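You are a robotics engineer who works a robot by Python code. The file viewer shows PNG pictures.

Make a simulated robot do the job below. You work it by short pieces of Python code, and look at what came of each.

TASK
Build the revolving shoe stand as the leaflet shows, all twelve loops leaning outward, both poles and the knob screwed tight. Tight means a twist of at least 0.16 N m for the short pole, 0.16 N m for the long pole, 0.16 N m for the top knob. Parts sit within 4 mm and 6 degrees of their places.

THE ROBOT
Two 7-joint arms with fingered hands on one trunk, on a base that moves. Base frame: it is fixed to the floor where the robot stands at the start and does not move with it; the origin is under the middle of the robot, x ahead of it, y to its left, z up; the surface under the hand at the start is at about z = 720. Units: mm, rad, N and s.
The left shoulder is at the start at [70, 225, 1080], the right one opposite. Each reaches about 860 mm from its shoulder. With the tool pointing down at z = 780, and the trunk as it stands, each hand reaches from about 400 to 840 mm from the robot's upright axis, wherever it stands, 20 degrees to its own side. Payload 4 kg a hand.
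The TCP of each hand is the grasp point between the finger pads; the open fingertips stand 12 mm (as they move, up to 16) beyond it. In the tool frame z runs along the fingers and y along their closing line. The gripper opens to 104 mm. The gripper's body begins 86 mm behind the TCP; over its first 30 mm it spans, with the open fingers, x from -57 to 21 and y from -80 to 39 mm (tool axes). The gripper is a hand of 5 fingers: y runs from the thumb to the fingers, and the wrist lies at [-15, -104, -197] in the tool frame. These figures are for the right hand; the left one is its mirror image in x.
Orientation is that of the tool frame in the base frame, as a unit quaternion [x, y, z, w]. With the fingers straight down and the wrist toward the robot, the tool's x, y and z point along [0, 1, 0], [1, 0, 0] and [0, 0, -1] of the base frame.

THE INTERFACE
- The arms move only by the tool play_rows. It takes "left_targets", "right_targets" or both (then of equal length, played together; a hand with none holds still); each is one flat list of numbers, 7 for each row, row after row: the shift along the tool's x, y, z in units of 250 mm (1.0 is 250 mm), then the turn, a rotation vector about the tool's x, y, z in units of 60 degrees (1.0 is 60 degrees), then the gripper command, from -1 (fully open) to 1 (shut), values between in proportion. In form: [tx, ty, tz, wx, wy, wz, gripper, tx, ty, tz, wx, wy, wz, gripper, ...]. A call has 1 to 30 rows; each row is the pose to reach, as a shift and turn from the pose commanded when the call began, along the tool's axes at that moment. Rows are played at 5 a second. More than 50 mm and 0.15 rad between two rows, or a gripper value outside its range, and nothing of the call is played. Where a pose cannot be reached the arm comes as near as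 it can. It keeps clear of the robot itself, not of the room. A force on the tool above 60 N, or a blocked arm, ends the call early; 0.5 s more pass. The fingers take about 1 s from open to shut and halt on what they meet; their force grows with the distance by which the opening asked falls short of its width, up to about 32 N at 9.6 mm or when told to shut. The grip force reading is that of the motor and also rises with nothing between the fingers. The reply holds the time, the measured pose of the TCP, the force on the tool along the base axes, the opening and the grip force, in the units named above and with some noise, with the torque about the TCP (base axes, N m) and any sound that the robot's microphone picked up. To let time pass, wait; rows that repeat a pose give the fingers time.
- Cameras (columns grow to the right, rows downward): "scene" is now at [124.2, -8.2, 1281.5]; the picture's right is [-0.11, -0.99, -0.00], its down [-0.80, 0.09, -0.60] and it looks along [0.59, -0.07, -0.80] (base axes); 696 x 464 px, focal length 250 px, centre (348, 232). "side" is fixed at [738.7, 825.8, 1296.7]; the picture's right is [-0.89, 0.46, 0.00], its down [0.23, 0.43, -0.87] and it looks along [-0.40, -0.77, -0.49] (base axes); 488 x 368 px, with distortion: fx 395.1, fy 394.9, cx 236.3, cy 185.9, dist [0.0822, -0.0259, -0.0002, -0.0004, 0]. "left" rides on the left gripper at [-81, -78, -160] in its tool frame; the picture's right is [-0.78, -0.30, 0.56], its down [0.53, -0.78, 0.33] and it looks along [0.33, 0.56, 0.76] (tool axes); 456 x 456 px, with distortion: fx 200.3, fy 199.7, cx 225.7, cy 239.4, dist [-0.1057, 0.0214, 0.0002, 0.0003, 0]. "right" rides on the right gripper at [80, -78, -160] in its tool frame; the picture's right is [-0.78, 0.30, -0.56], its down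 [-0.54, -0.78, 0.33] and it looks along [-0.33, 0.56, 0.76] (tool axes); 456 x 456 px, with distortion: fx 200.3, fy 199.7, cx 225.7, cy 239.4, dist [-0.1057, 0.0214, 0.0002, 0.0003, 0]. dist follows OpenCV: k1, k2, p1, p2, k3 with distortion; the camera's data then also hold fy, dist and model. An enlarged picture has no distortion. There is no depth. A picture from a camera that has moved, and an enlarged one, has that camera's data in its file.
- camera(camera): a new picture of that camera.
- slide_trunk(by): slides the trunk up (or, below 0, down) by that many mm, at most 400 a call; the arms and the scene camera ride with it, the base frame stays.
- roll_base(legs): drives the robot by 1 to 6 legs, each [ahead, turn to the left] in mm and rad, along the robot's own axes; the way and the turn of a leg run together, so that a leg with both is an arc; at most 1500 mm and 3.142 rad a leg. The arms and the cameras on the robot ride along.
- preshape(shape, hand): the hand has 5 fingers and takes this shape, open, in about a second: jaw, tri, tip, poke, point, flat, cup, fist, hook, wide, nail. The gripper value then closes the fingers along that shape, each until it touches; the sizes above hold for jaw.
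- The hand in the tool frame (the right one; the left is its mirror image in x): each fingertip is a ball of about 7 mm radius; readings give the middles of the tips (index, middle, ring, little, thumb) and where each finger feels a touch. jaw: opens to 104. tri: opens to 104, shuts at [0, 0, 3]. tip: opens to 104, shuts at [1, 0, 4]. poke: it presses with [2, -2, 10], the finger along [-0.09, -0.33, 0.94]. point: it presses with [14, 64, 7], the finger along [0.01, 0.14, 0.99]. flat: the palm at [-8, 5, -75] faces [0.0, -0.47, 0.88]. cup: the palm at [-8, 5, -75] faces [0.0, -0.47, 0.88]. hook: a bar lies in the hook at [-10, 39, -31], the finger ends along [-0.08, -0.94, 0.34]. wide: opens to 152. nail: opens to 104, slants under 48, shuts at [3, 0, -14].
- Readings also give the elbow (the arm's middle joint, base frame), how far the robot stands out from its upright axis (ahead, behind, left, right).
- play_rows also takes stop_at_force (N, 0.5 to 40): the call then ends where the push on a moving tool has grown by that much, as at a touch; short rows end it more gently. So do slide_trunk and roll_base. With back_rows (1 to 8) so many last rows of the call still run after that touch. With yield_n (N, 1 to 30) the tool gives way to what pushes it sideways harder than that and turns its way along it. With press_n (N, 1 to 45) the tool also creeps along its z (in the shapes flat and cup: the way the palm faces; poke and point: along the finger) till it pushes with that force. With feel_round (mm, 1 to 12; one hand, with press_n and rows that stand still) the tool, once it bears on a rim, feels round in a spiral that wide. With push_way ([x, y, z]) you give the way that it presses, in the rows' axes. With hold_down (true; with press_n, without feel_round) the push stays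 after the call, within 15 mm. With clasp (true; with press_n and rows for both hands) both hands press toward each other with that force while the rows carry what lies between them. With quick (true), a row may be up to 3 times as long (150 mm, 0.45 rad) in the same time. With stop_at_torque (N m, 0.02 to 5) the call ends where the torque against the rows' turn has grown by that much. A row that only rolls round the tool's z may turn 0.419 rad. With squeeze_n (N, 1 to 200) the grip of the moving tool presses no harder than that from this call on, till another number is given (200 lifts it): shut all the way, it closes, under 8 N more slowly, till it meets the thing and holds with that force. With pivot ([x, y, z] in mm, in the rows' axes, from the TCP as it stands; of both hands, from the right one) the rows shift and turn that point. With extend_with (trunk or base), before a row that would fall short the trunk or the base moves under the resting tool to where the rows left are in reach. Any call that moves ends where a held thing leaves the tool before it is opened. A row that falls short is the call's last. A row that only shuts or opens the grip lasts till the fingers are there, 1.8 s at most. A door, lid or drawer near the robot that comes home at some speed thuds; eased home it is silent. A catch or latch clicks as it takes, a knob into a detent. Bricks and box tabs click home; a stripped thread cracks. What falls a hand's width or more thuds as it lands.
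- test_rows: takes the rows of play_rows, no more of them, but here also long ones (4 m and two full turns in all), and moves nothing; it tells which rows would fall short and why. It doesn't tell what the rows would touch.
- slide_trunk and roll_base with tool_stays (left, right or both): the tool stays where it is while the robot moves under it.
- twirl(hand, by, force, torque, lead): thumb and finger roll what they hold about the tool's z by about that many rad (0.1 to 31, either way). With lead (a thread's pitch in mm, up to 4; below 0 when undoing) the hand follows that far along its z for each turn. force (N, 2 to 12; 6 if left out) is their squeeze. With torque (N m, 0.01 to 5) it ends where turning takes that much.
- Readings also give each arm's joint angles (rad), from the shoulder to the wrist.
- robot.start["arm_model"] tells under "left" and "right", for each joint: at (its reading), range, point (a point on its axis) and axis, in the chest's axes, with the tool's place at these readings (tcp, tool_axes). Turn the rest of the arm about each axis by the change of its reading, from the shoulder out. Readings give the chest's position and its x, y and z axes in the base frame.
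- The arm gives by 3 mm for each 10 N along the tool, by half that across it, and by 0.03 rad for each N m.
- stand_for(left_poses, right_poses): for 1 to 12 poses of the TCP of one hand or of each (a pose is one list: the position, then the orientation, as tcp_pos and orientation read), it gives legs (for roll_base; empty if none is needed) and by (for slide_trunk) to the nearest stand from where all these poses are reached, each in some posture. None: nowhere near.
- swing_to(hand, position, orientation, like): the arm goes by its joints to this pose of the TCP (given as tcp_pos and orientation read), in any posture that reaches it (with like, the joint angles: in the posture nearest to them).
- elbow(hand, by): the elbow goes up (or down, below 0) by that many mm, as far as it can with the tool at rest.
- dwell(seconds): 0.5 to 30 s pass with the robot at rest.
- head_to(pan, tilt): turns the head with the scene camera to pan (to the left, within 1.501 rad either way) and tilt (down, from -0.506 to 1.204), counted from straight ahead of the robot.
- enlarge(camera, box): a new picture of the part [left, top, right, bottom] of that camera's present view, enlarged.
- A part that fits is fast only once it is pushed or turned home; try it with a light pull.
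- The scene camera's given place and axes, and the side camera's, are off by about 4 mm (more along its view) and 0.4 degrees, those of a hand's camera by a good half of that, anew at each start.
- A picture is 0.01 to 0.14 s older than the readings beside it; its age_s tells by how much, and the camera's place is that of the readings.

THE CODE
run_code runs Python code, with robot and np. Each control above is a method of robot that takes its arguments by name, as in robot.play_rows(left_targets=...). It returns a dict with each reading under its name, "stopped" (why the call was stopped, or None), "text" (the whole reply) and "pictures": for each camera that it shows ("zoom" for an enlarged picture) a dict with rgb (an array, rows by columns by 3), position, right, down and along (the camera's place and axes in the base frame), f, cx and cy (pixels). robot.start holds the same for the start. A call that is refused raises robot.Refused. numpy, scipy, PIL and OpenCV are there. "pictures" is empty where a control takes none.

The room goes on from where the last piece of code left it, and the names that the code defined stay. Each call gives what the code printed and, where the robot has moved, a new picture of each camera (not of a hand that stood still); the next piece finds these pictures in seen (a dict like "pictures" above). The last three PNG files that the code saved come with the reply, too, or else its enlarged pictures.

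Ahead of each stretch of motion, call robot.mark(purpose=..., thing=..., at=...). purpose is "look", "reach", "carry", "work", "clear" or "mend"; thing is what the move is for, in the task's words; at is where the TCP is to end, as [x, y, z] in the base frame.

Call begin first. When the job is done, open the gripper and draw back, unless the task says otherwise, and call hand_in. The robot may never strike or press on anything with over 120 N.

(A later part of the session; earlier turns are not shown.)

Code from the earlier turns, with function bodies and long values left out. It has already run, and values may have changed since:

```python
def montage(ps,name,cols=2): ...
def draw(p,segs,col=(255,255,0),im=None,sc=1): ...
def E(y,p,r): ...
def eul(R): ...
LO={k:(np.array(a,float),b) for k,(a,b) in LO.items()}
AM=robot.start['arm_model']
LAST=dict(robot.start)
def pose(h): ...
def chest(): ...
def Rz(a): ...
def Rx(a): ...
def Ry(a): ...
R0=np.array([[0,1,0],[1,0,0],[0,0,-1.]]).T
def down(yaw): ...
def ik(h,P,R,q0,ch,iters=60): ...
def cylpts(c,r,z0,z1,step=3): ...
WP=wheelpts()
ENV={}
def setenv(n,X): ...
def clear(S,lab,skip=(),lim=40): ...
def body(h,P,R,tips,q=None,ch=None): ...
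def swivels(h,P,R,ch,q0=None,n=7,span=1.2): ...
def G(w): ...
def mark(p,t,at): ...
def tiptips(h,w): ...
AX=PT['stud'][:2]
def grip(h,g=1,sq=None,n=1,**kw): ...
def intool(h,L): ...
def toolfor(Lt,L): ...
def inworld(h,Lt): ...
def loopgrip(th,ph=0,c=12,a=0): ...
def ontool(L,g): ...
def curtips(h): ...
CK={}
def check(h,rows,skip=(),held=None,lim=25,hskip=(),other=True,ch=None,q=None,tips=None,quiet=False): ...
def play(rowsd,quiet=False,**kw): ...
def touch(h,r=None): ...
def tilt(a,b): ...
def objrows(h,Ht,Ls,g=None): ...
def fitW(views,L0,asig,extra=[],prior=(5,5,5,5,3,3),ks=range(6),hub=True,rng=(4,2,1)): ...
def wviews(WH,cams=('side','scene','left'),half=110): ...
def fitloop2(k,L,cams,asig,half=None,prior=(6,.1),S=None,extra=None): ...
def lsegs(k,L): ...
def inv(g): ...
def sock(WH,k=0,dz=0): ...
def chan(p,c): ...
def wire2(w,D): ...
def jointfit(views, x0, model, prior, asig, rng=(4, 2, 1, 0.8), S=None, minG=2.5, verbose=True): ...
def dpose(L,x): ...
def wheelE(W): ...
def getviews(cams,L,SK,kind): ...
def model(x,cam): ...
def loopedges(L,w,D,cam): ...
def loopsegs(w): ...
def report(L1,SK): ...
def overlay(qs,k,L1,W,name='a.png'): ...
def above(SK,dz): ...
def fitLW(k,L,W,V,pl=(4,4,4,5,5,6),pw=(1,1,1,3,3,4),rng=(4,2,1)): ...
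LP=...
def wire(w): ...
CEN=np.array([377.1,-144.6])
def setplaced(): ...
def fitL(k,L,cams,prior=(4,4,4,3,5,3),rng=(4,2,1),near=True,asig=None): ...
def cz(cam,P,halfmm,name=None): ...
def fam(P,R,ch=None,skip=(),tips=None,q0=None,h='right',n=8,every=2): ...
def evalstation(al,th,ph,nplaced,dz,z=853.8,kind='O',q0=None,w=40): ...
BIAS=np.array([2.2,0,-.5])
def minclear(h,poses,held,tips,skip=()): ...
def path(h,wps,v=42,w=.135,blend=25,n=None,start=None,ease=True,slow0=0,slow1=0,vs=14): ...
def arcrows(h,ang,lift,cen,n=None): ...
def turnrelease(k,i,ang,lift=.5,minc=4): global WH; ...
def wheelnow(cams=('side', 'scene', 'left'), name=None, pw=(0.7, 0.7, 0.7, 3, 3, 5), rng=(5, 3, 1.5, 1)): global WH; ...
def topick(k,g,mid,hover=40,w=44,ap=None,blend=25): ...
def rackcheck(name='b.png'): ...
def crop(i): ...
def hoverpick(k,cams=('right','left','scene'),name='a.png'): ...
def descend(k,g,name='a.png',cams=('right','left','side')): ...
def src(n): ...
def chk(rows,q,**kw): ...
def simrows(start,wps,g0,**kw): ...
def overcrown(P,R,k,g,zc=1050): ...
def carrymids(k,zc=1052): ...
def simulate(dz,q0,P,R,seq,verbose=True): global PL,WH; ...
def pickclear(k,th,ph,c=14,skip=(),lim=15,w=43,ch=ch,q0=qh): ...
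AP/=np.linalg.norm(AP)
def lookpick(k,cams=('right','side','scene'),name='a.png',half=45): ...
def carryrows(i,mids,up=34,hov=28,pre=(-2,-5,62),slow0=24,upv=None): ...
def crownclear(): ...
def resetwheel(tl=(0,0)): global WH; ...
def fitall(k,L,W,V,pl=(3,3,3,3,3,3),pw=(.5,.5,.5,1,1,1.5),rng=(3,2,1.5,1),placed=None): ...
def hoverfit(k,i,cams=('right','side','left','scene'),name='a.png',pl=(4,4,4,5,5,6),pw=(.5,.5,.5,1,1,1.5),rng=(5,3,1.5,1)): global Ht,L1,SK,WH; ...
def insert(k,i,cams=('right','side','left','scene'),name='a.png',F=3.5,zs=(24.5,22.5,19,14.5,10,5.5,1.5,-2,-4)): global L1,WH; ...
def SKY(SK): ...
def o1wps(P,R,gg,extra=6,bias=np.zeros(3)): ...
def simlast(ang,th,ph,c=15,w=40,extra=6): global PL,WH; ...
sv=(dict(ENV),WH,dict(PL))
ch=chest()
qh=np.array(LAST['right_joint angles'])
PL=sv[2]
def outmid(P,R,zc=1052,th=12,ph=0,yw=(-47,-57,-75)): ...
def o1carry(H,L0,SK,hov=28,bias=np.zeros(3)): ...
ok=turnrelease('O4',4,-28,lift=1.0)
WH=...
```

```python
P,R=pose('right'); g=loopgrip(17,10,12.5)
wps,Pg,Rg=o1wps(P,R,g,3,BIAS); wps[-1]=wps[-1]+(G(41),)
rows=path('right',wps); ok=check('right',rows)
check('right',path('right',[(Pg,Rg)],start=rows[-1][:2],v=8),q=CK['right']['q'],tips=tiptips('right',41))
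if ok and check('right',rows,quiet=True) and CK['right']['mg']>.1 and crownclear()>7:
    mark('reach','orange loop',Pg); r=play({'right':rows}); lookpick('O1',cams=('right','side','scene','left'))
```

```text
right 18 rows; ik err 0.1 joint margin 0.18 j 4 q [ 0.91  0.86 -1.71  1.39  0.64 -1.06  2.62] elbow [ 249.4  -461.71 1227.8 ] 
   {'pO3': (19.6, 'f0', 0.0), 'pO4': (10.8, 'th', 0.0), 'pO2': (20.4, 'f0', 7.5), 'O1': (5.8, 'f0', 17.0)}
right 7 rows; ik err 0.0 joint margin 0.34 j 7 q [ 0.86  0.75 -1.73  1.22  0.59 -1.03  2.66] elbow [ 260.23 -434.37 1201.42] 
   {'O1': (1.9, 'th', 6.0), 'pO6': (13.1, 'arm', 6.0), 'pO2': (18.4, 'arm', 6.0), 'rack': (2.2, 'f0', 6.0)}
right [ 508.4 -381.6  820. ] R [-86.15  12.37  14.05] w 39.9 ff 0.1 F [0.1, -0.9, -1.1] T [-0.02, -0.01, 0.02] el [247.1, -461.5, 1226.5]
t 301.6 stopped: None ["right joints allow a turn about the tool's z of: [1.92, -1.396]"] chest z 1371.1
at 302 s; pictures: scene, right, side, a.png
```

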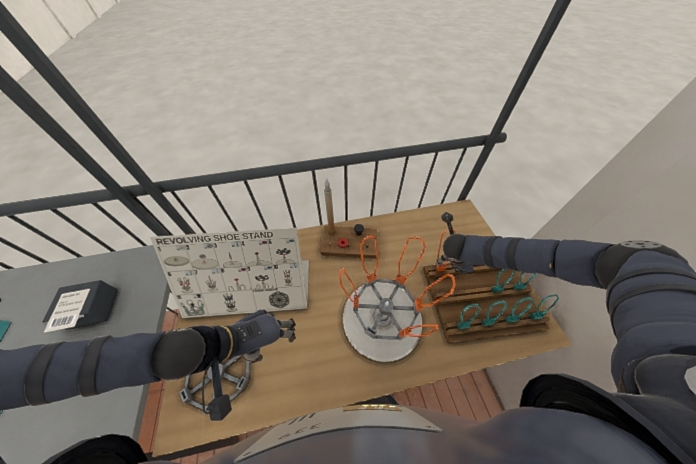

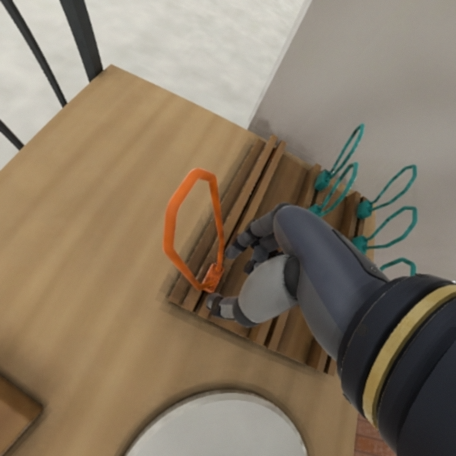

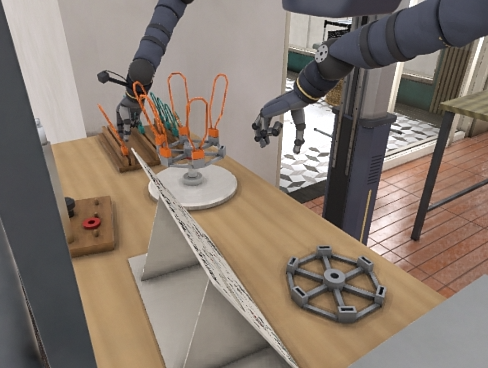

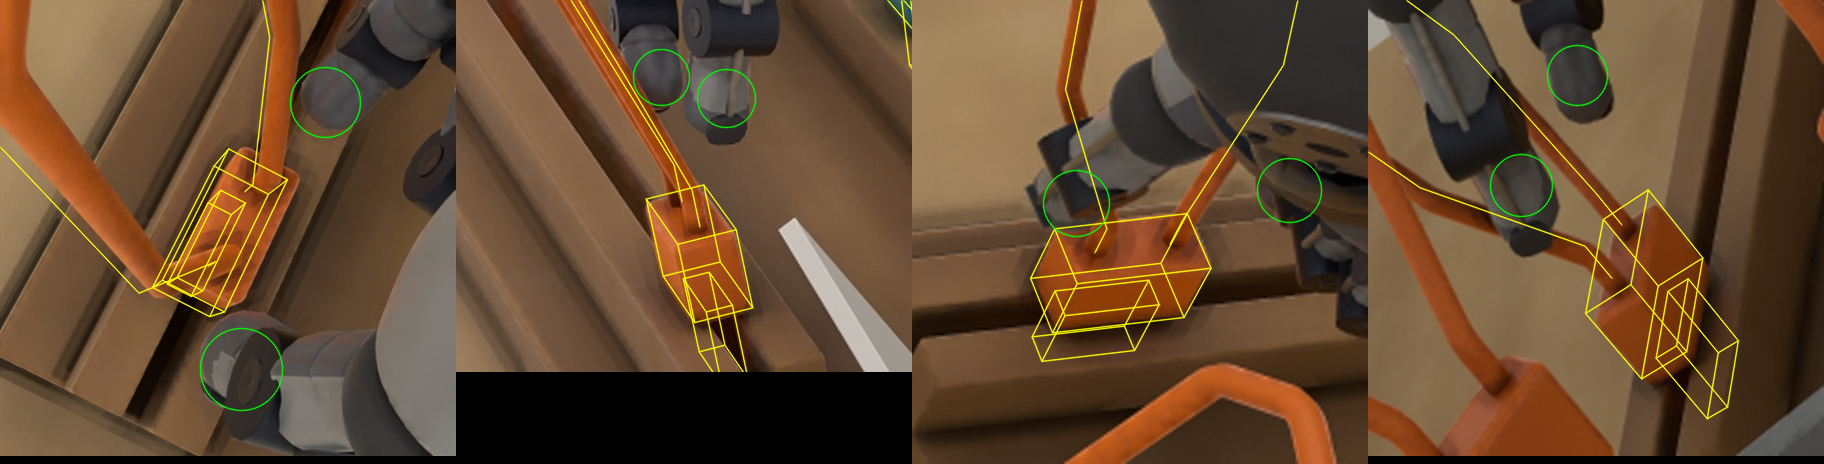

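```python
def descend(k,g,name='a.png',cams=('right','side','scene','left'),w=43,F=None,v=17):
    Pg,Rg=ontool(LO[k],g); Pg=Pg-BIAS
    r=play({'right':path('right',[(Pg,Rg,G(w))],v=v)},**({'stop_at_force':F} if F else {})); print('reading-target',pose('right')[0]-Pg,touch('right'))
    L=LO[k]; ims=[cz(c,L[0]+L[1]@[0,0,13],36) for c in cams]; montage([crop(q['rgb']) for q in ims],name,len(cams))
descend('O1',g,w=41,F=3)
```

```text
right [ 509.7 -381.5  780.5] R [-87.25   9.49  13.59] w 39.9 ff 0.0 F [0.3, 1.1, -0.1] T [-0.06, -0.01, 0.02] el [256.9, -432.0, 1199.9]
t 303.5 stopped: None ["right joints allow a turn about the tool's z of: [1.396, -1.396]"] chest z 1371.1
reading-target [-0.86  0.53  0.08] None
at 303 s; pictures: scene, right, side, a.png
```

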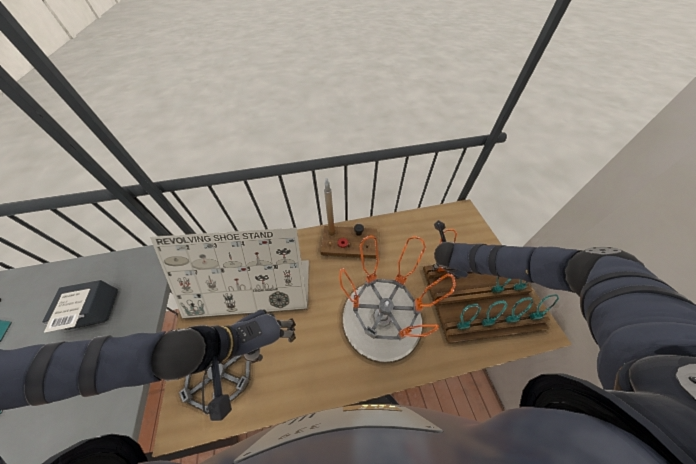

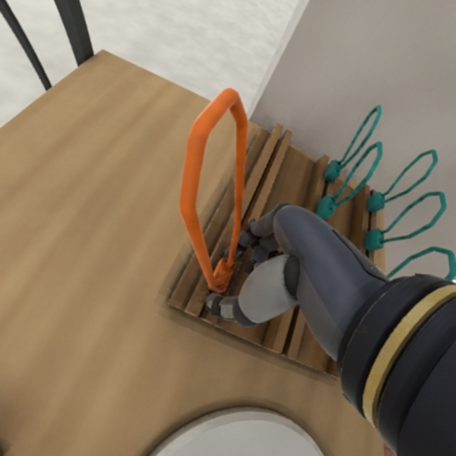

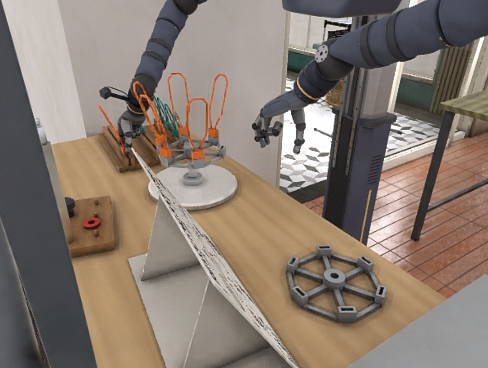

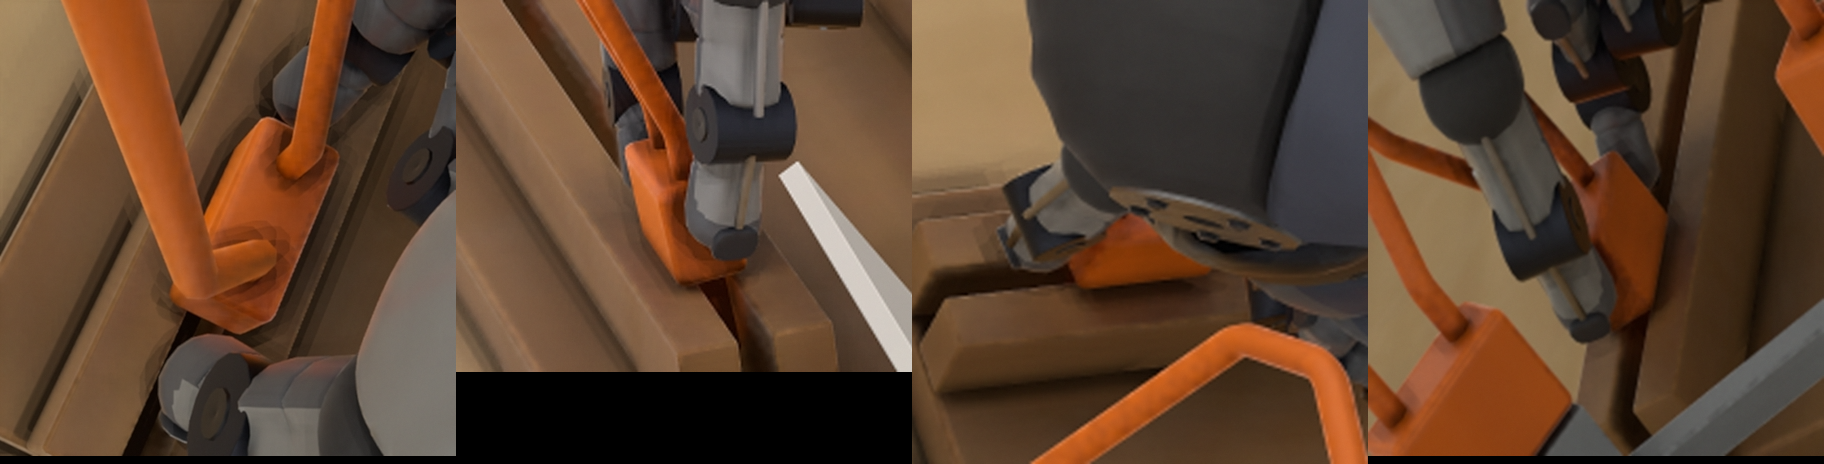

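```python
grip('right',1,18,n=2); print(touch('right'))
L=LO['O1']; qs=[cz(c,L[0]+L[1]@[10,0,70],110) for c in ('right','side','scene','left')]; qs2=[cz(c,L[0]+L[1]@[0,0,13],36) for c in ('right','side','scene','left')]
montage([crop(draw(q,lsegs('O1',L))) for q in qs]+[crop(q['rgb']) for q in qs2],'a.png',4)
```

```text
right [ 507.  -381.9  780.1] R [-87.37   9.51  13.47] w 25.6 ff 17.7 F [-1.9, 0.4, -0.2] T [0.01, 0.03, -0.03] el [260.7, -434.5, 1199.6]
t 305.0 stopped: None ["right joints allow a turn about the tool's z of: [1.396, -1.396]"] chest z 1371.4
[2.3, 20.5, 4.2] [0.3, -20.4, 3.1]
[[0.9, 16.1, 4.9], None, None, None, [0.1, -15.7, 2.2]]
at 305 s; pictures: scene, right, side, a.png
```

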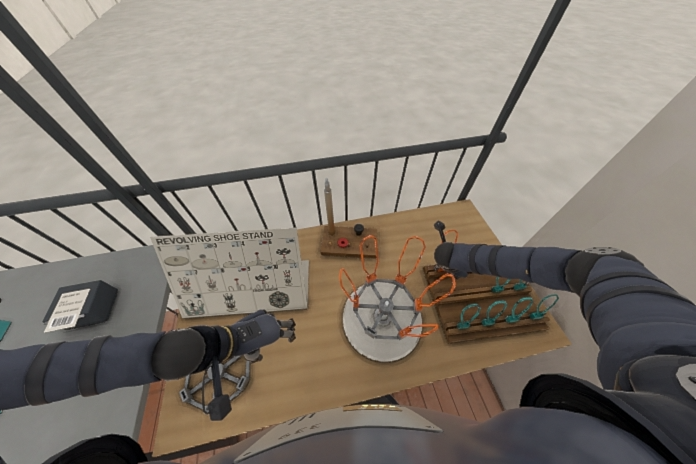

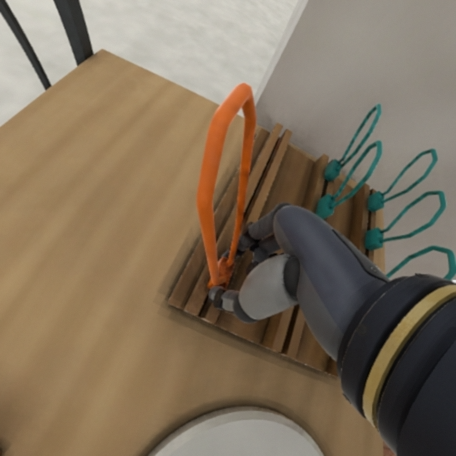

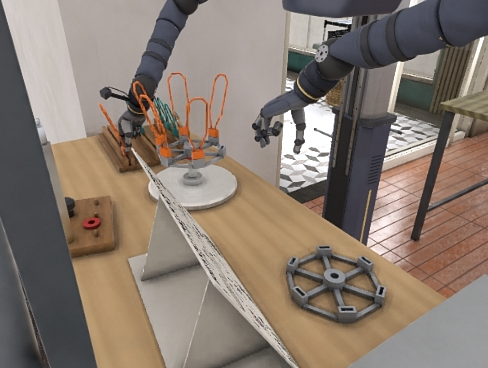

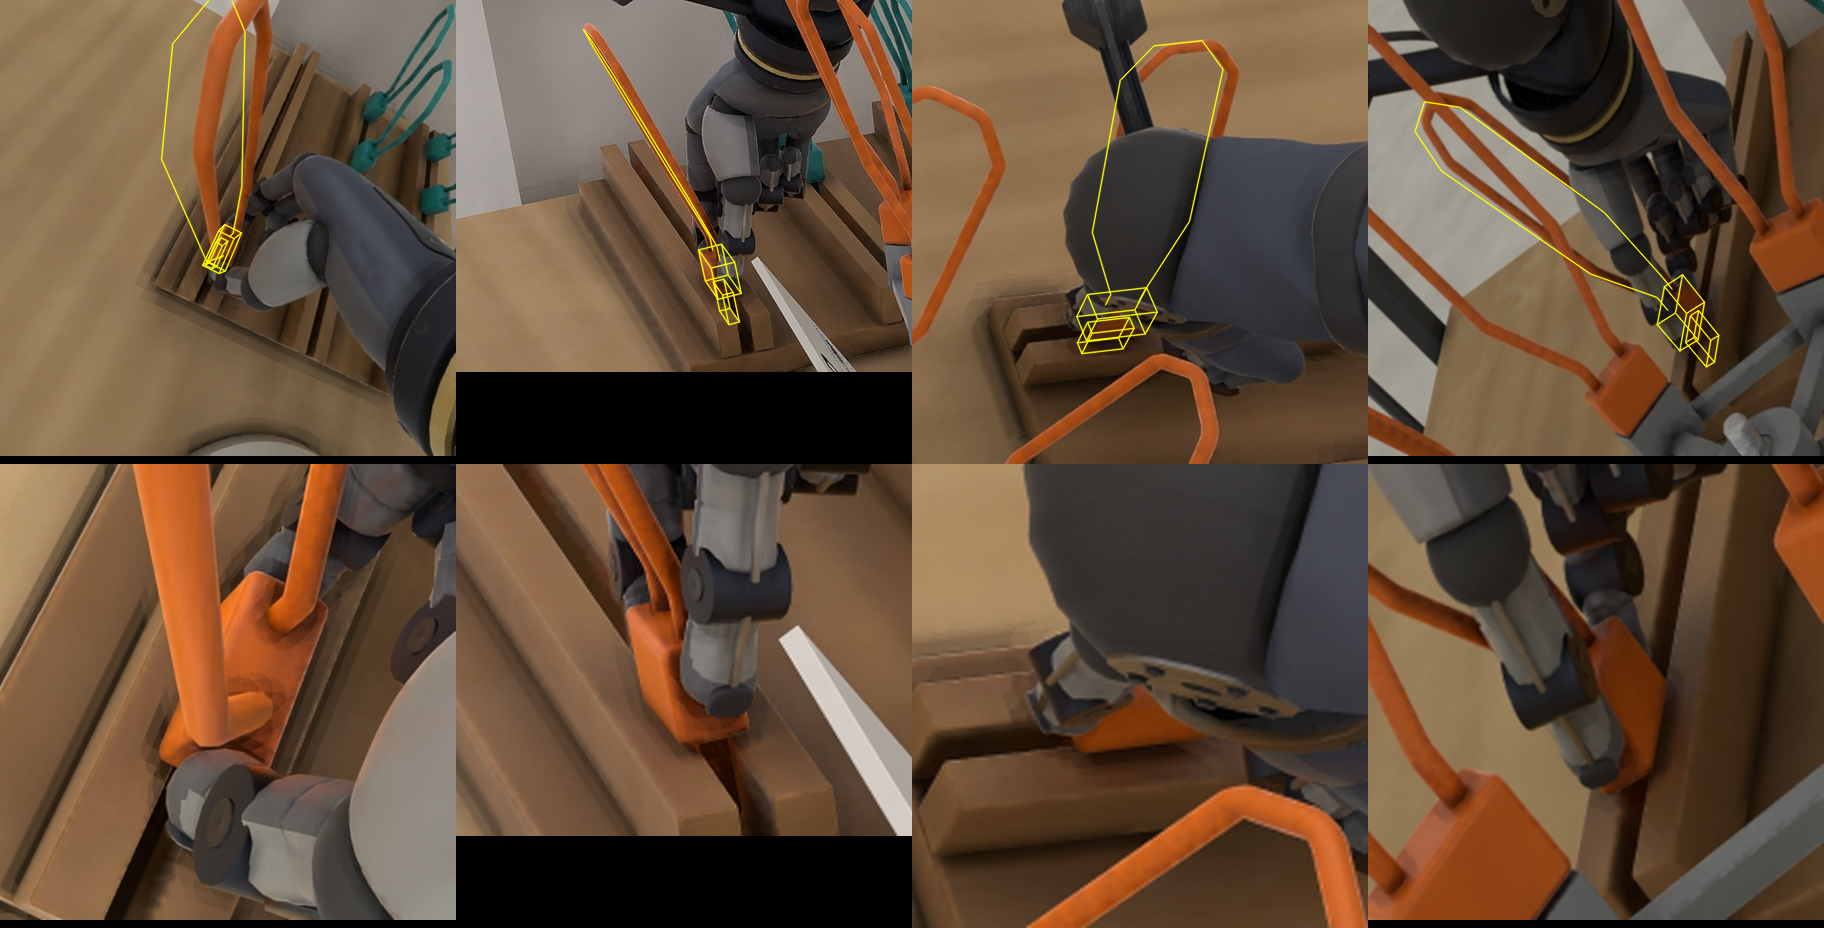

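```python
L,qs=fitL('O1',(LO['O1'][0],LO['O1'][1]@Rx(3)),('right','side','scene','left'),prior=(2,2,1,3,2,2),rng=(3,2,1))
montage([crop(draw(q,lsegs('O1',L))) for q in qs[0::2]+qs[1::2]],'a.png',4)
H=intool('right',L); print(inv(H)[0],eul(inv(H)[1]@R0.T),g[0],eul(g[1]@R0.T))
```

```text
shifts {'right': [-1.5, -0.2], 'side': [0.2, 0.0], 'scene': [1.6, 1.8], 'left': [-0.3, -3.0]} n {'right': [134], 'side': [127], 'scene': [13], 'left': [94]} med 0.56
O1 [ 512.64 -383.21  761.93] [2.23 1.8  1.63] d [-0.39 -2.55 -2.24 -1.13 -1.53  1.73]
[-6.15  2.04 17.93] [-89.3    7.86  15.28] [-1.19 -1.41 15.7 ] [-87.05   9.56  17.25]
at 305 s; pictures: a.png
```

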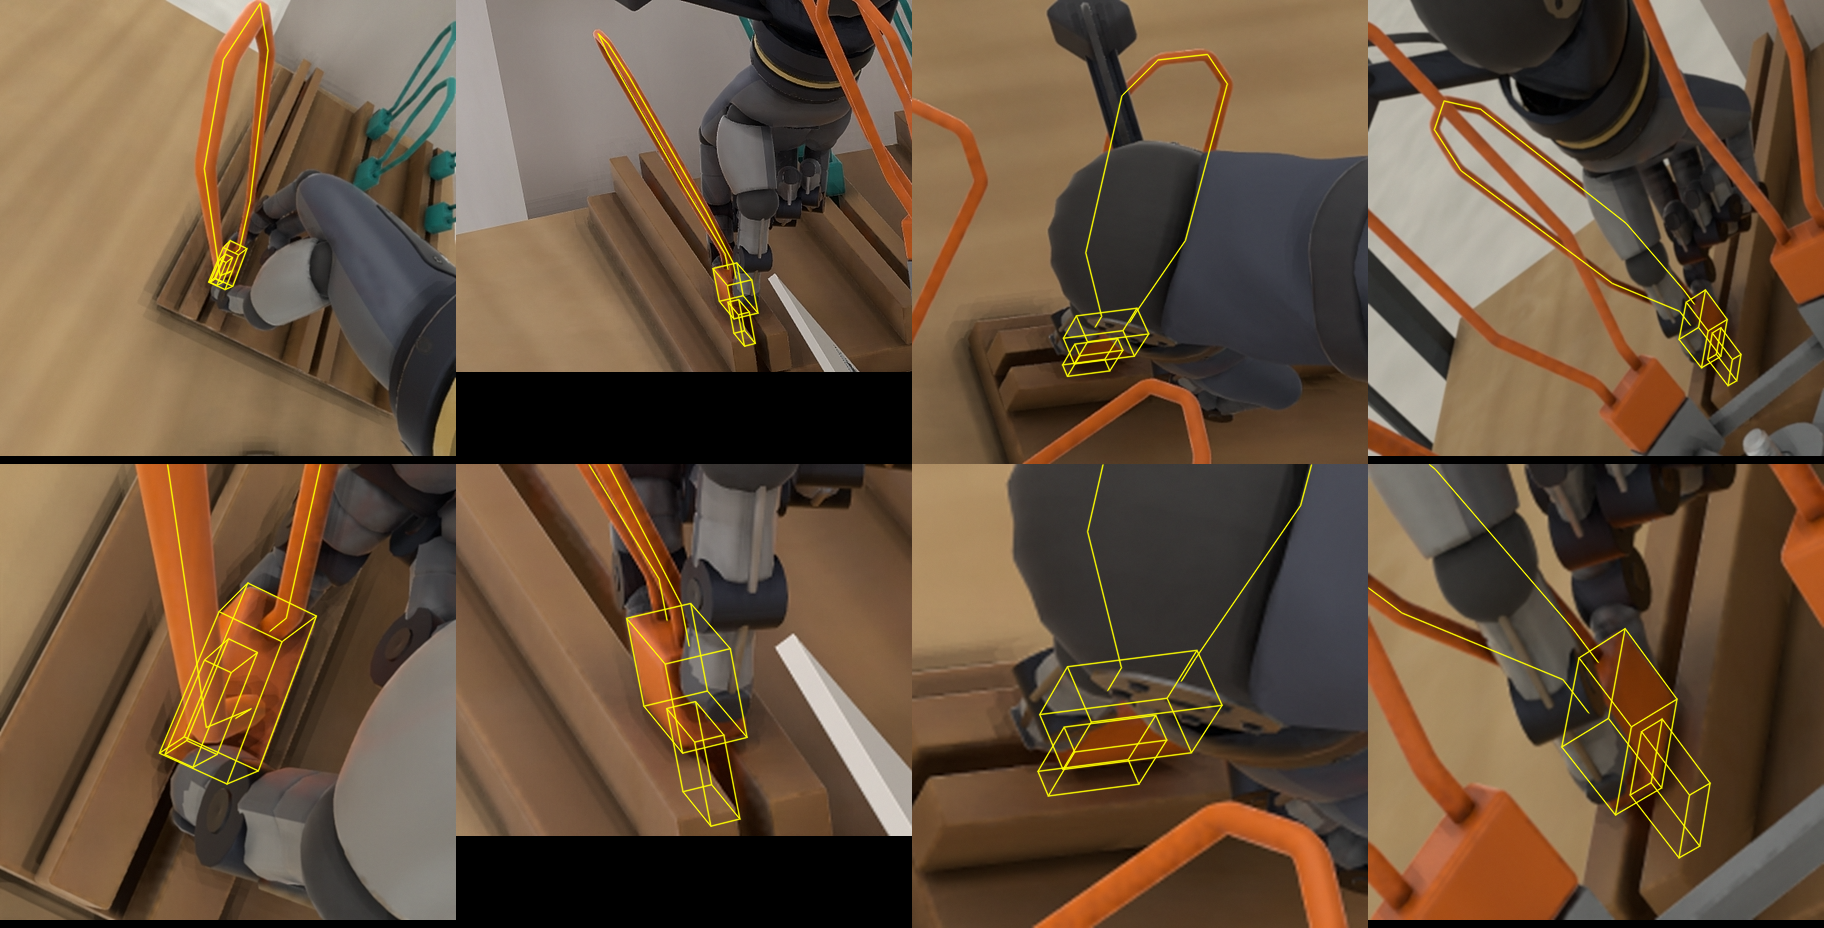

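```python
ENV.pop('O1'); Ht=inv(loopgrip(17,7.5,14)); held=LP['O'][::5]@Ht[1].T+Ht[0]
L0=inworld('right',Ht); SK=sock(WH,5); print(L0[0],eul(L0[1]),SK[0],eul(SK[1]))
rows=path('right',[toolfor(Ht,L) for L in o1carry(Ht,L0,SK,hov=31,bias=BIAS)],slow0=24,slow1=12,blend=22)
ok=check('right',rows[2:],held=held,tips=curtips('right')); good=ok and CK['right']['mg']>.08 and crownclear()>8
check('right',objrows('right',Ht,[above(SK,z) for z in (20,10,0)]),q=CK['right']['q'],tips=curtips('right'))
if good:
    mark('carry','orange loop',rows[-1][0]); r=play({'right':rows}); print(touch('right'))
    if not r['stopped']: hoverfit('O1',5,pl=(4,4,4,6,6,6))
```

```text
[ 507.06 -379.97  762.86] [1.03 3.71 2.22] [307.59 -87.46 856.16] [140.58  -1.06   0.31]
right 29 rows; ik err 0.2 joint margin 0.18 j 4 q [ 1.06  0.86 -1.96  2.03  0.81 -0.5   0.66] elbow [ 266.18 -461.56 1253.32] 
   {'pO6': (24.1, 'arm', 0.0), 'rack*': (11.0, 'held', 0.0), 'wh*': (11.5, 'held', 28.0), 'pO4': (24.8, 'f1', 28.0)}
right 3 rows; ik err 0.2 joint margin 0.52 j 4 q [ 1.01  0.82 -1.97  1.94  0.79 -0.45  0.65] elbow [ 267.73 -451.67 1237.51] 
   {'wh': (5.1, 'f0', 2.0), 'pO4': (22.2, 'f2', 2.0)}
right [309.6 -87.1 903.9] R [53.13  7.23 17.9 ] w 24.9 ff 17.9 F [-0.3, -0.9, -0.7] T [0.0, -0.02, -0.01] el [269.4, -458.4, 1254.2]
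t 312.2 stopped: None ["right joints allow a turn about the tool's z of: [2.443, -0.175]"] chest z 1371.3
[[2.0, 16.1, 5.8], None, None, None, [1.6, -15.2, 1.8]]
  shifts {'left': [-0.3, 0.0], 'right': [0.4, 3.7], 'scene': [-0.1, 1.1], 'side': [0.2, 1.0]} n {'right': [120, 9, 73, 53, 0, 10, 49], 'side': [143, 44, 60, 104, 56, 67, 140], 'left': [168, 40, 90, 21, 43, 81, 103], 'scene': [131, 18, 44, 3, 19, 64, 97]} med 0.54
  dL [-2.5   1.84 -0.12 -0.72  0.3  -0.29] wheel [ 376.36 -144.54  854.32] [-159.47   -0.75   -0.97]
tab tip in socket frame [ 1.29 -1.51  9.73] rot [0.67 0.68 0.  ]
at 312 s; pictures: scene, right, side, a.png
```

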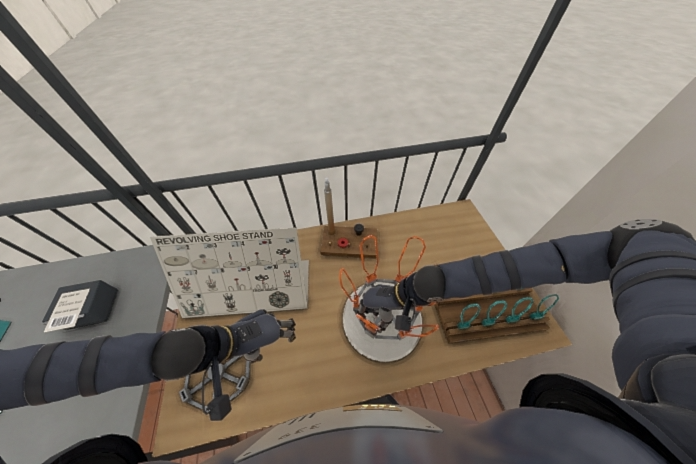

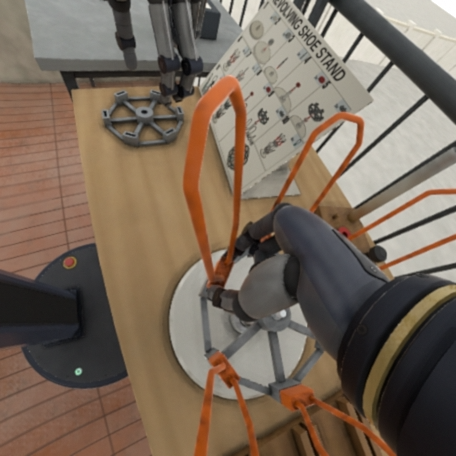

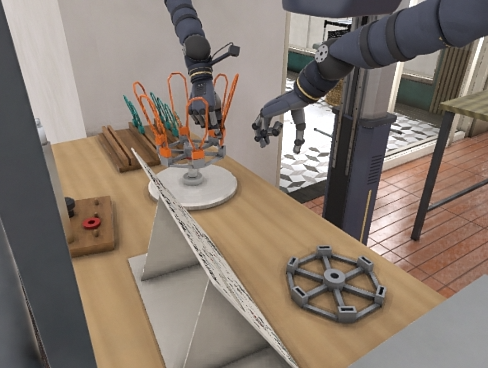

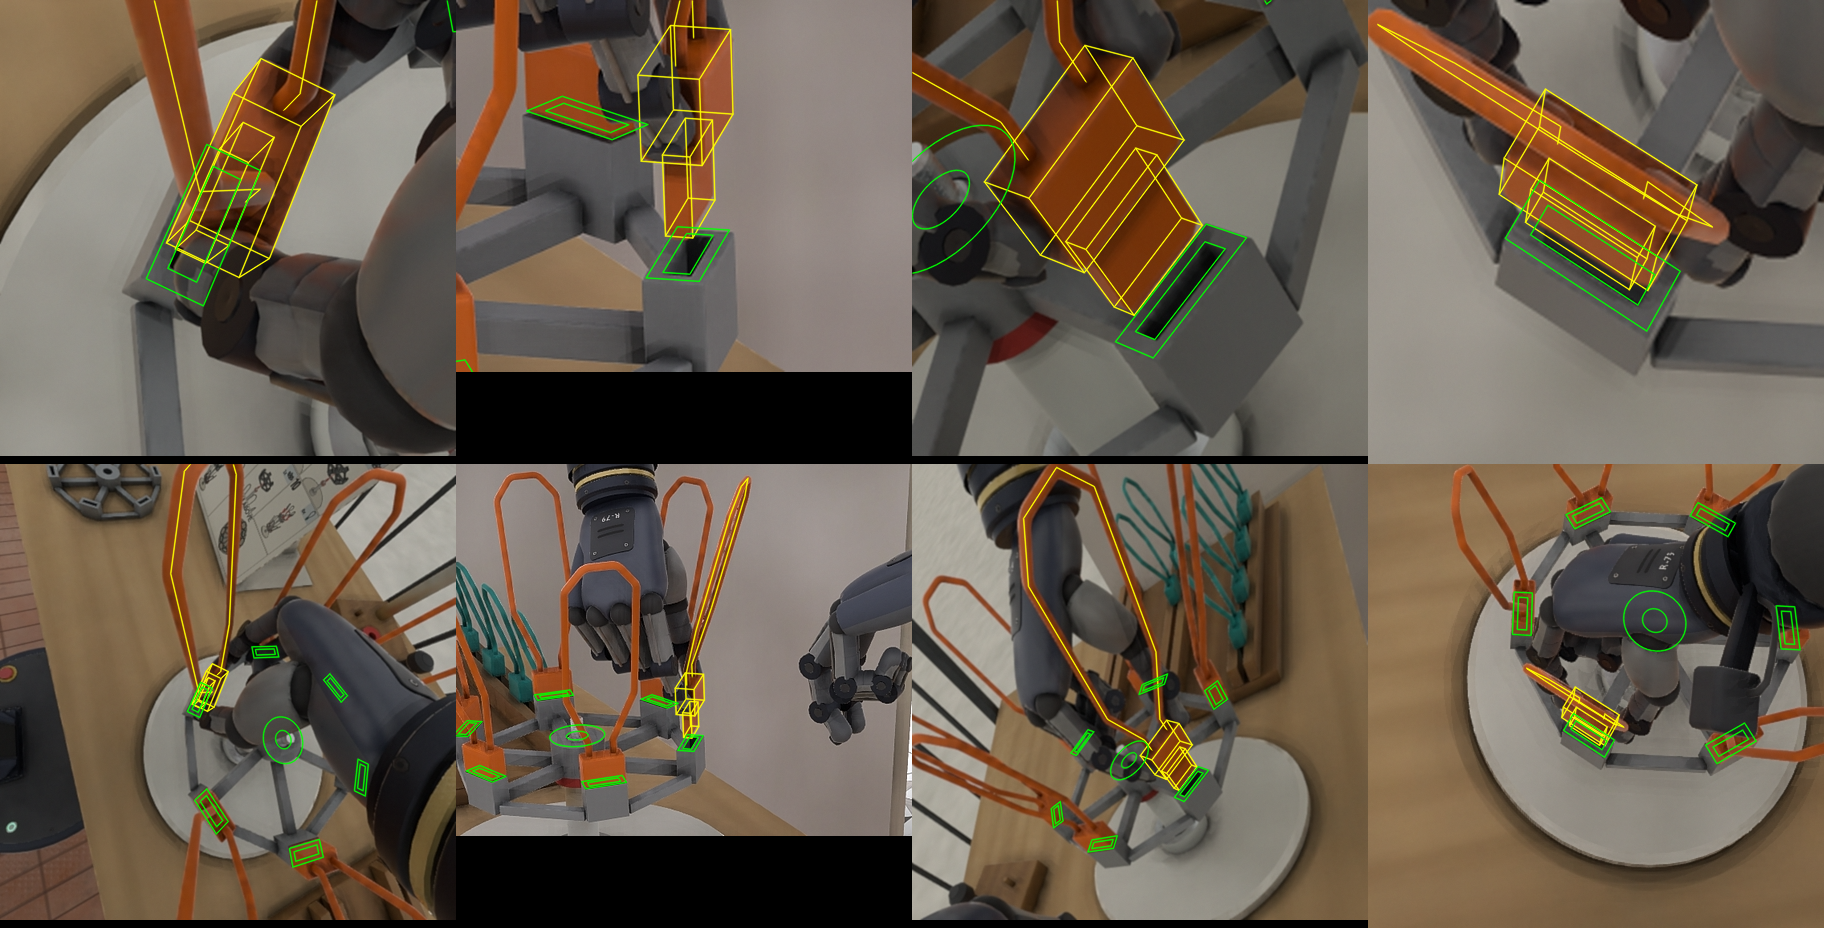

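```python
gap=insert('O1',5,zs=(26,22.5,19,14.5,10,5.5,1.5,-2,-3.5)); print(gap)
```

```text
right [307.5 -89.6 871.7] R [53.17  6.69 18.83] w 25.1 ff 18.5 F [0.6, 0.4, 0.0] T [0.01, 0.0, -0.01] el [271.7, -453.7, 1238.3]
t 314.3 stopped: None ["right joints allow a turn about the tool's z of: [2.618, -0.349]"] chest z 1371.3
depth by arm [ 1.17  1.27 -2.37] [[2.4, 16.4, 4.5], None, None, None, [2.5, -16.0, 1.2]]
  shifts {'left': [0.5, 1.5], 'right': [0.6, 2.9], 'scene': [-1.4, 2.2], 'side': [1.5, 2.1]} n {'right': [132, 14, 66, 26, 0, 8, 39], 'side': [123, 16, 21, 77, 39, 63, 140], 'left': [169, 0, 82, 19, 42, 66, 89], 'scene': [119, 14, 40, 0, 22, 28, 95]} med 0.49
  dL [ 0.3   2.32 -0.56 -0.13 -0.38 -0.07] wheel [ 374.86 -142.6   853.51] [-159.63   -0.05    0.09]
tab tip in socket frame [  0.46   0.12 -20.17] rot [ 0.09 -1.14  0.04]
-0.10554240542429061
at 314 s; pictures: scene, right, side, a.png
```

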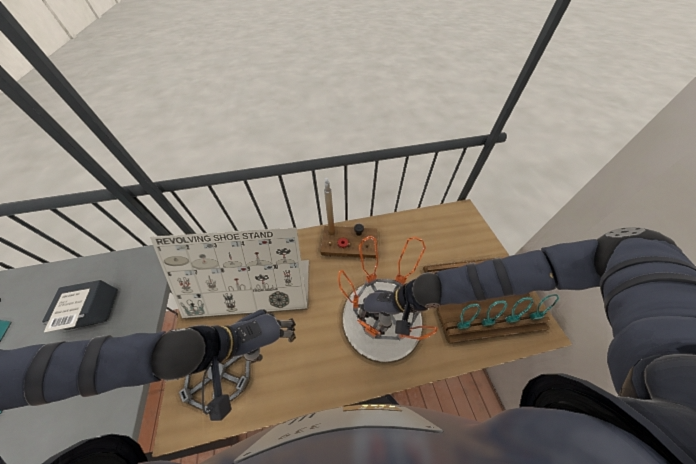

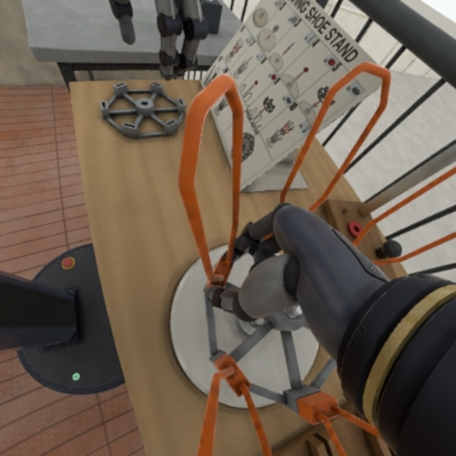

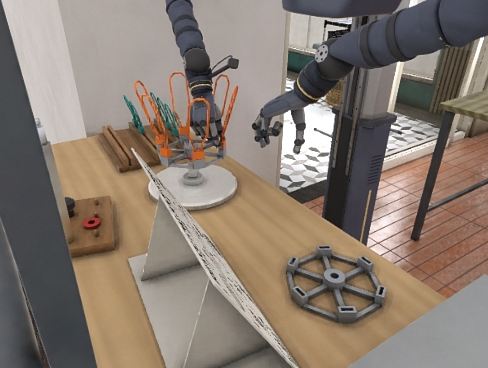

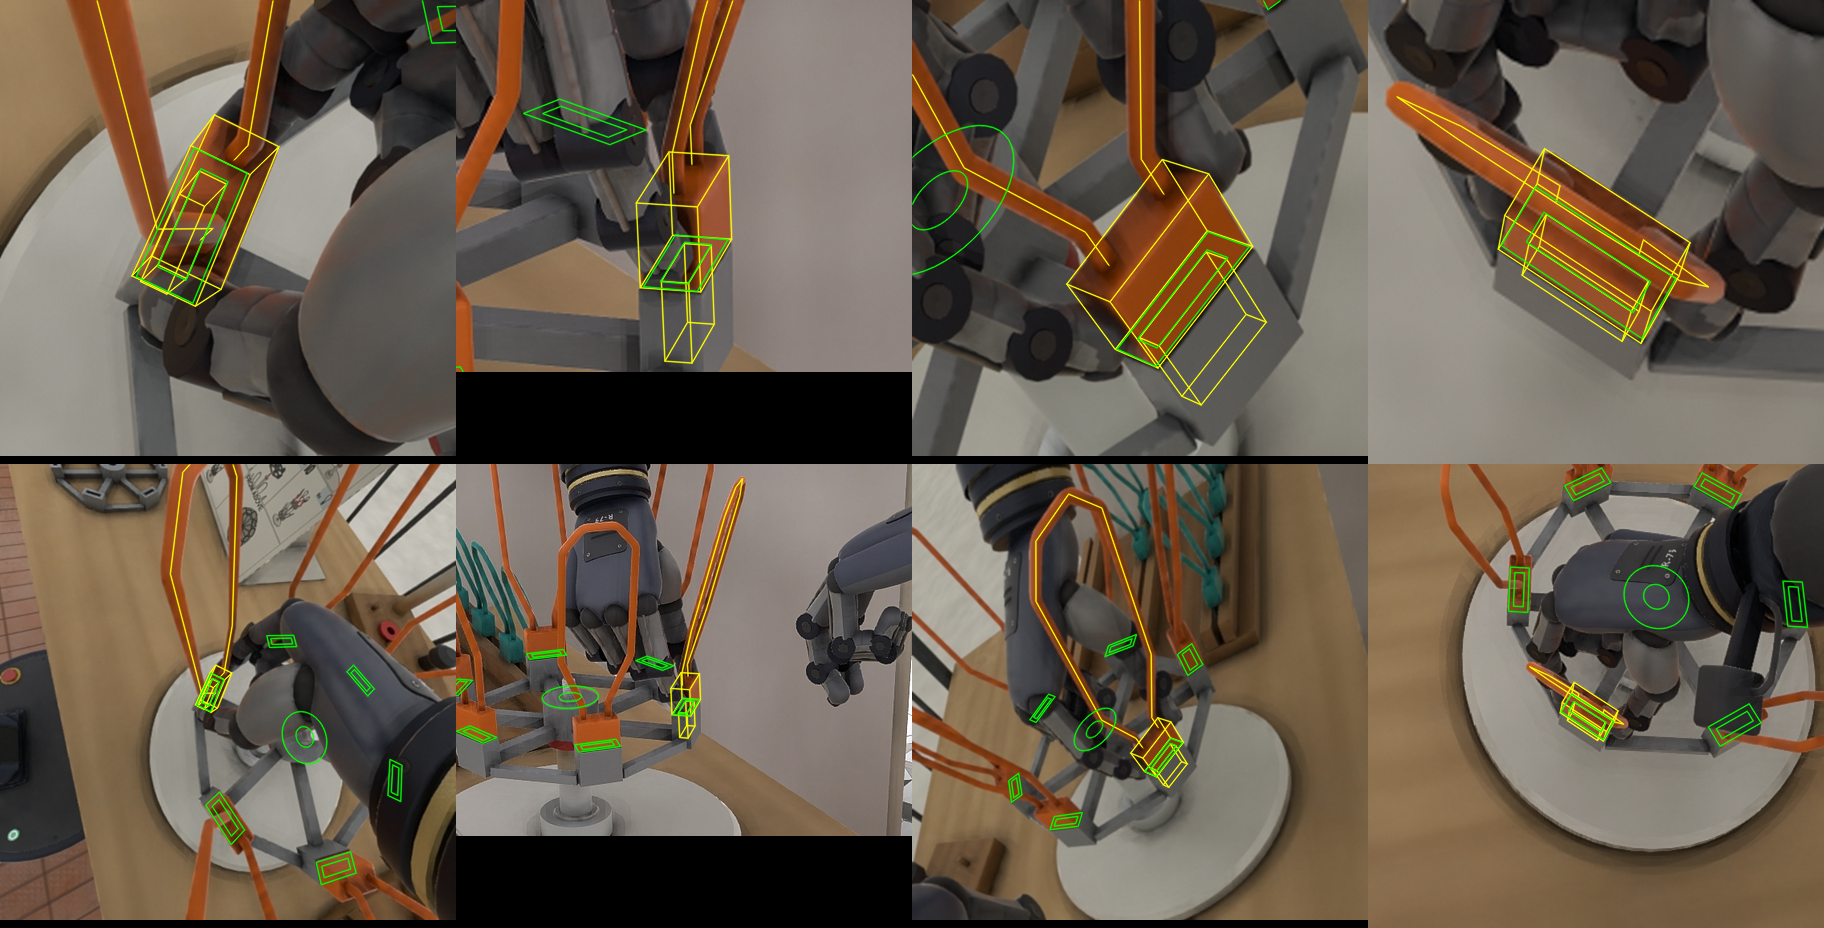

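```python
resetwheel(); print(AM['right']['range'])
sv=(dict(ENV),WH,dict(PL))
ZU=1128.
def upperenv(al,n):
    W=(np.r_[CEN,ZU],Rz(al)); setenv('whU',WP@W[1].T+W[0]); setenv('poleU',np.r_[cylpts(np.r_[AX,854],12.5,240),cylpts(np.r_[AX,1128],5,16)]) if False else None
    for j in range(1,6): ENV.pop('pU%d'%j,None)
    for j in range(1,n+1):
        L=sock(W,-j); setenv('pU%d'%j,LP['T']@(L[1]@Ry(1)).T+L[0])
    return W
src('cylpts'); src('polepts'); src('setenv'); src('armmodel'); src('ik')
ENV.clear(); ENV.update(sv[0])
```

```text
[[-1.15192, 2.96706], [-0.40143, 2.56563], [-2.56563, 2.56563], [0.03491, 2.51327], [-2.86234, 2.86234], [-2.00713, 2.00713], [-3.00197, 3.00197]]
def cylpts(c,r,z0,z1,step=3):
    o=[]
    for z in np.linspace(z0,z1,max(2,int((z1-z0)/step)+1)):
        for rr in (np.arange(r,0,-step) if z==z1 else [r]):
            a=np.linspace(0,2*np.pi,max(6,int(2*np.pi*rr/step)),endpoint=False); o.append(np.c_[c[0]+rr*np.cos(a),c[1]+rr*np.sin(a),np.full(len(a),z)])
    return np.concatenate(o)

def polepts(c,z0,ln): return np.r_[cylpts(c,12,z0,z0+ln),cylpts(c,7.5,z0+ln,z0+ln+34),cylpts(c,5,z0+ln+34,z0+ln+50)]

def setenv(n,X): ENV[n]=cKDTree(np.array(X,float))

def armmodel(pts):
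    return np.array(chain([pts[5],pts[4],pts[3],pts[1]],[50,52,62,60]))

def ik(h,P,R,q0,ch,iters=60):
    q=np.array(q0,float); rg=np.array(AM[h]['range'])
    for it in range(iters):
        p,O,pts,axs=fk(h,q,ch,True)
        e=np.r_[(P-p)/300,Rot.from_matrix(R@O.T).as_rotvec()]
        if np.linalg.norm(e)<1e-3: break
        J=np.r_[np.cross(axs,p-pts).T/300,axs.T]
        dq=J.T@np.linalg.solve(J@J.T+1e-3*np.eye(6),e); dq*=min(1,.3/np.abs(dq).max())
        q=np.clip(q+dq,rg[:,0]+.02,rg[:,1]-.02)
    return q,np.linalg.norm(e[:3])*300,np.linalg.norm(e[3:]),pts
at 314 s; pictures: none, as the robot has not moved
```

```python
def CH(bx,by,yaw,dz): return (np.array([bx+.5,by,1080.+dz]),Rz(yaw))
RG=np.array(AM['right']['range'])
def family(P_,R_,ch,w=42,q0=(.7,.7,-1.5,1.5,.3,-1.1,2.3),skip=(),n=5,h='right',tips=None):
    out=[]; rg=np.array(AM[h]['range'])
    for q,e,er,pts in swivels(h,P_,R_,ch,q0=np.array(q0),n=n):
        c=clear(*body(h,P_,R_,tiptips(h,w) if tips is None else tips,q,ch),skip=skip,lim=30); mg=float(np.minimum(q-rg[:,0],rg[:,1]-q).min())
        cc=min([(v[0],k) for k,v in c.items()]+[(30,'')]); out.append((int(pts[3][2]-ch[0][2]),round(mg,2),cc,q))
    return out
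def fmt(o): return ' '.join('%d:%.2f/%.0f%s'%(a,m,c[0],c[1]) for a,m,c,q in o[::2])
PL['O1']=5
for low in (141,125):
    WH=(WH[0],Rz(low-300)); setplaced(); upperenv(107,1)
    for name,ch in (('A',CH(0,0,0,365)),('B',CH(-90,0,0,340))):
        for k in ('T1','T2'):
            for th in (20,32):
                P_,R_=ontool(LO[k],loopgrip(th,0,13)); print(low,name,k,th,fmt(family(P_,R_,ch,skip=('rack',k,'T1','T2','T3'))))
ENV.clear(); ENV.update(sv[0]); WH=sv[1]; PL=dict(sv[2])
```

```text
141 A T1 20 -304:0.68/9pO6 -284:0.39/9pO6 -262:0.14/9pO6 -251:0.02/9pO6 -251:0.02/9pO6 -251:0.02/9pO6
141 A T1 32 -311:0.34/30 -302:0.38/30 -287:0.14/30 -278:0.02/30 -278:0.02/30 -278:0.02/30
141 A T2 20 -292:0.72/30 -263:0.41/30 -237:0.14/30 -226:0.02/30 -226:0.02/30 -226:0.02/30
141 A T2 32 -315:0.45/30 -298:0.45/30 -274:0.15/30 -262:0.02/30 -262:0.02/30 -262:0.02/30
141 B T1 20 -307:0.69/9pO6 -278:0.42/9pO6 -248:0.17/9pO6 -228:0.02/9pO6 -228:0.02/9pO6 -228:0.02/9pO6
141 B T1 32 -322:0.53/30 -305:0.40/30 -280:0.14/30 -267:0.02/30 -267:0.02/30 -267:0.02/30
141 B T2 20 -290:0.72/30 -256:0.44/30 -224:0.19/30 -202:0.02/30 -202:0.02/30 -202:0.02/30
141 B T2 32 -317:0.64/30 -292:0.43/30 -261:0.15/30 -246:0.02/30 -246:0.02/30 -246:0.02/30
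125 A T1 20 -304:0.68/9pO6 -284:0.39/9pO6 -262:0.14/9pO6 -251:0.02/9pO6 -251:0.02/9pO6 -251:0.02/9pO6
125 A T1 32 -311:0.34/26pO6 -302:0.38/26pO6 -287:0.14/26pO6 -278:0.02/26pO6 -278:0.02/26pO6 -278:0.02/26pO6
125 A T2 20 -292:0.72/30 -263:0.41/30 -237:0.14/30 -226:0.02/30 -226:0.02/30 -226:0.02/30
125 A T2 32 -315:0.45/30 -298:0.45/30 -274:0.15/30 -262:0.02/30 -262:0.02/30 -262:0.02/30
125 B T1 20 -307:0.69/9pO6 -278:0.42/9pO6 -248:0.17/9pO6 -228:0.02/9pO6 -228:0.02/9pO6 -228:0.02/9pO6
125 B T1 32 -322:0.53/26pO6 -305:0.40/26pO6 -280:0.14/26pO6 -267:0.02/26pO6 -267:0.02/26pO6 -267:0.02/26pO6
125 B T2 20 -290:0.72/30 -256:0.44/30 -224:0.19/30 -202:0.02/30 -202:0.02/30 -202:0.02/30
125 B T2 32 -317:0.64/30 -292:0.43/30 -261:0.15/30 -246:0.02/30 -246:0.02/30 -246:0.02/30
at 314 s; pictures: none, as the robot has not moved
```

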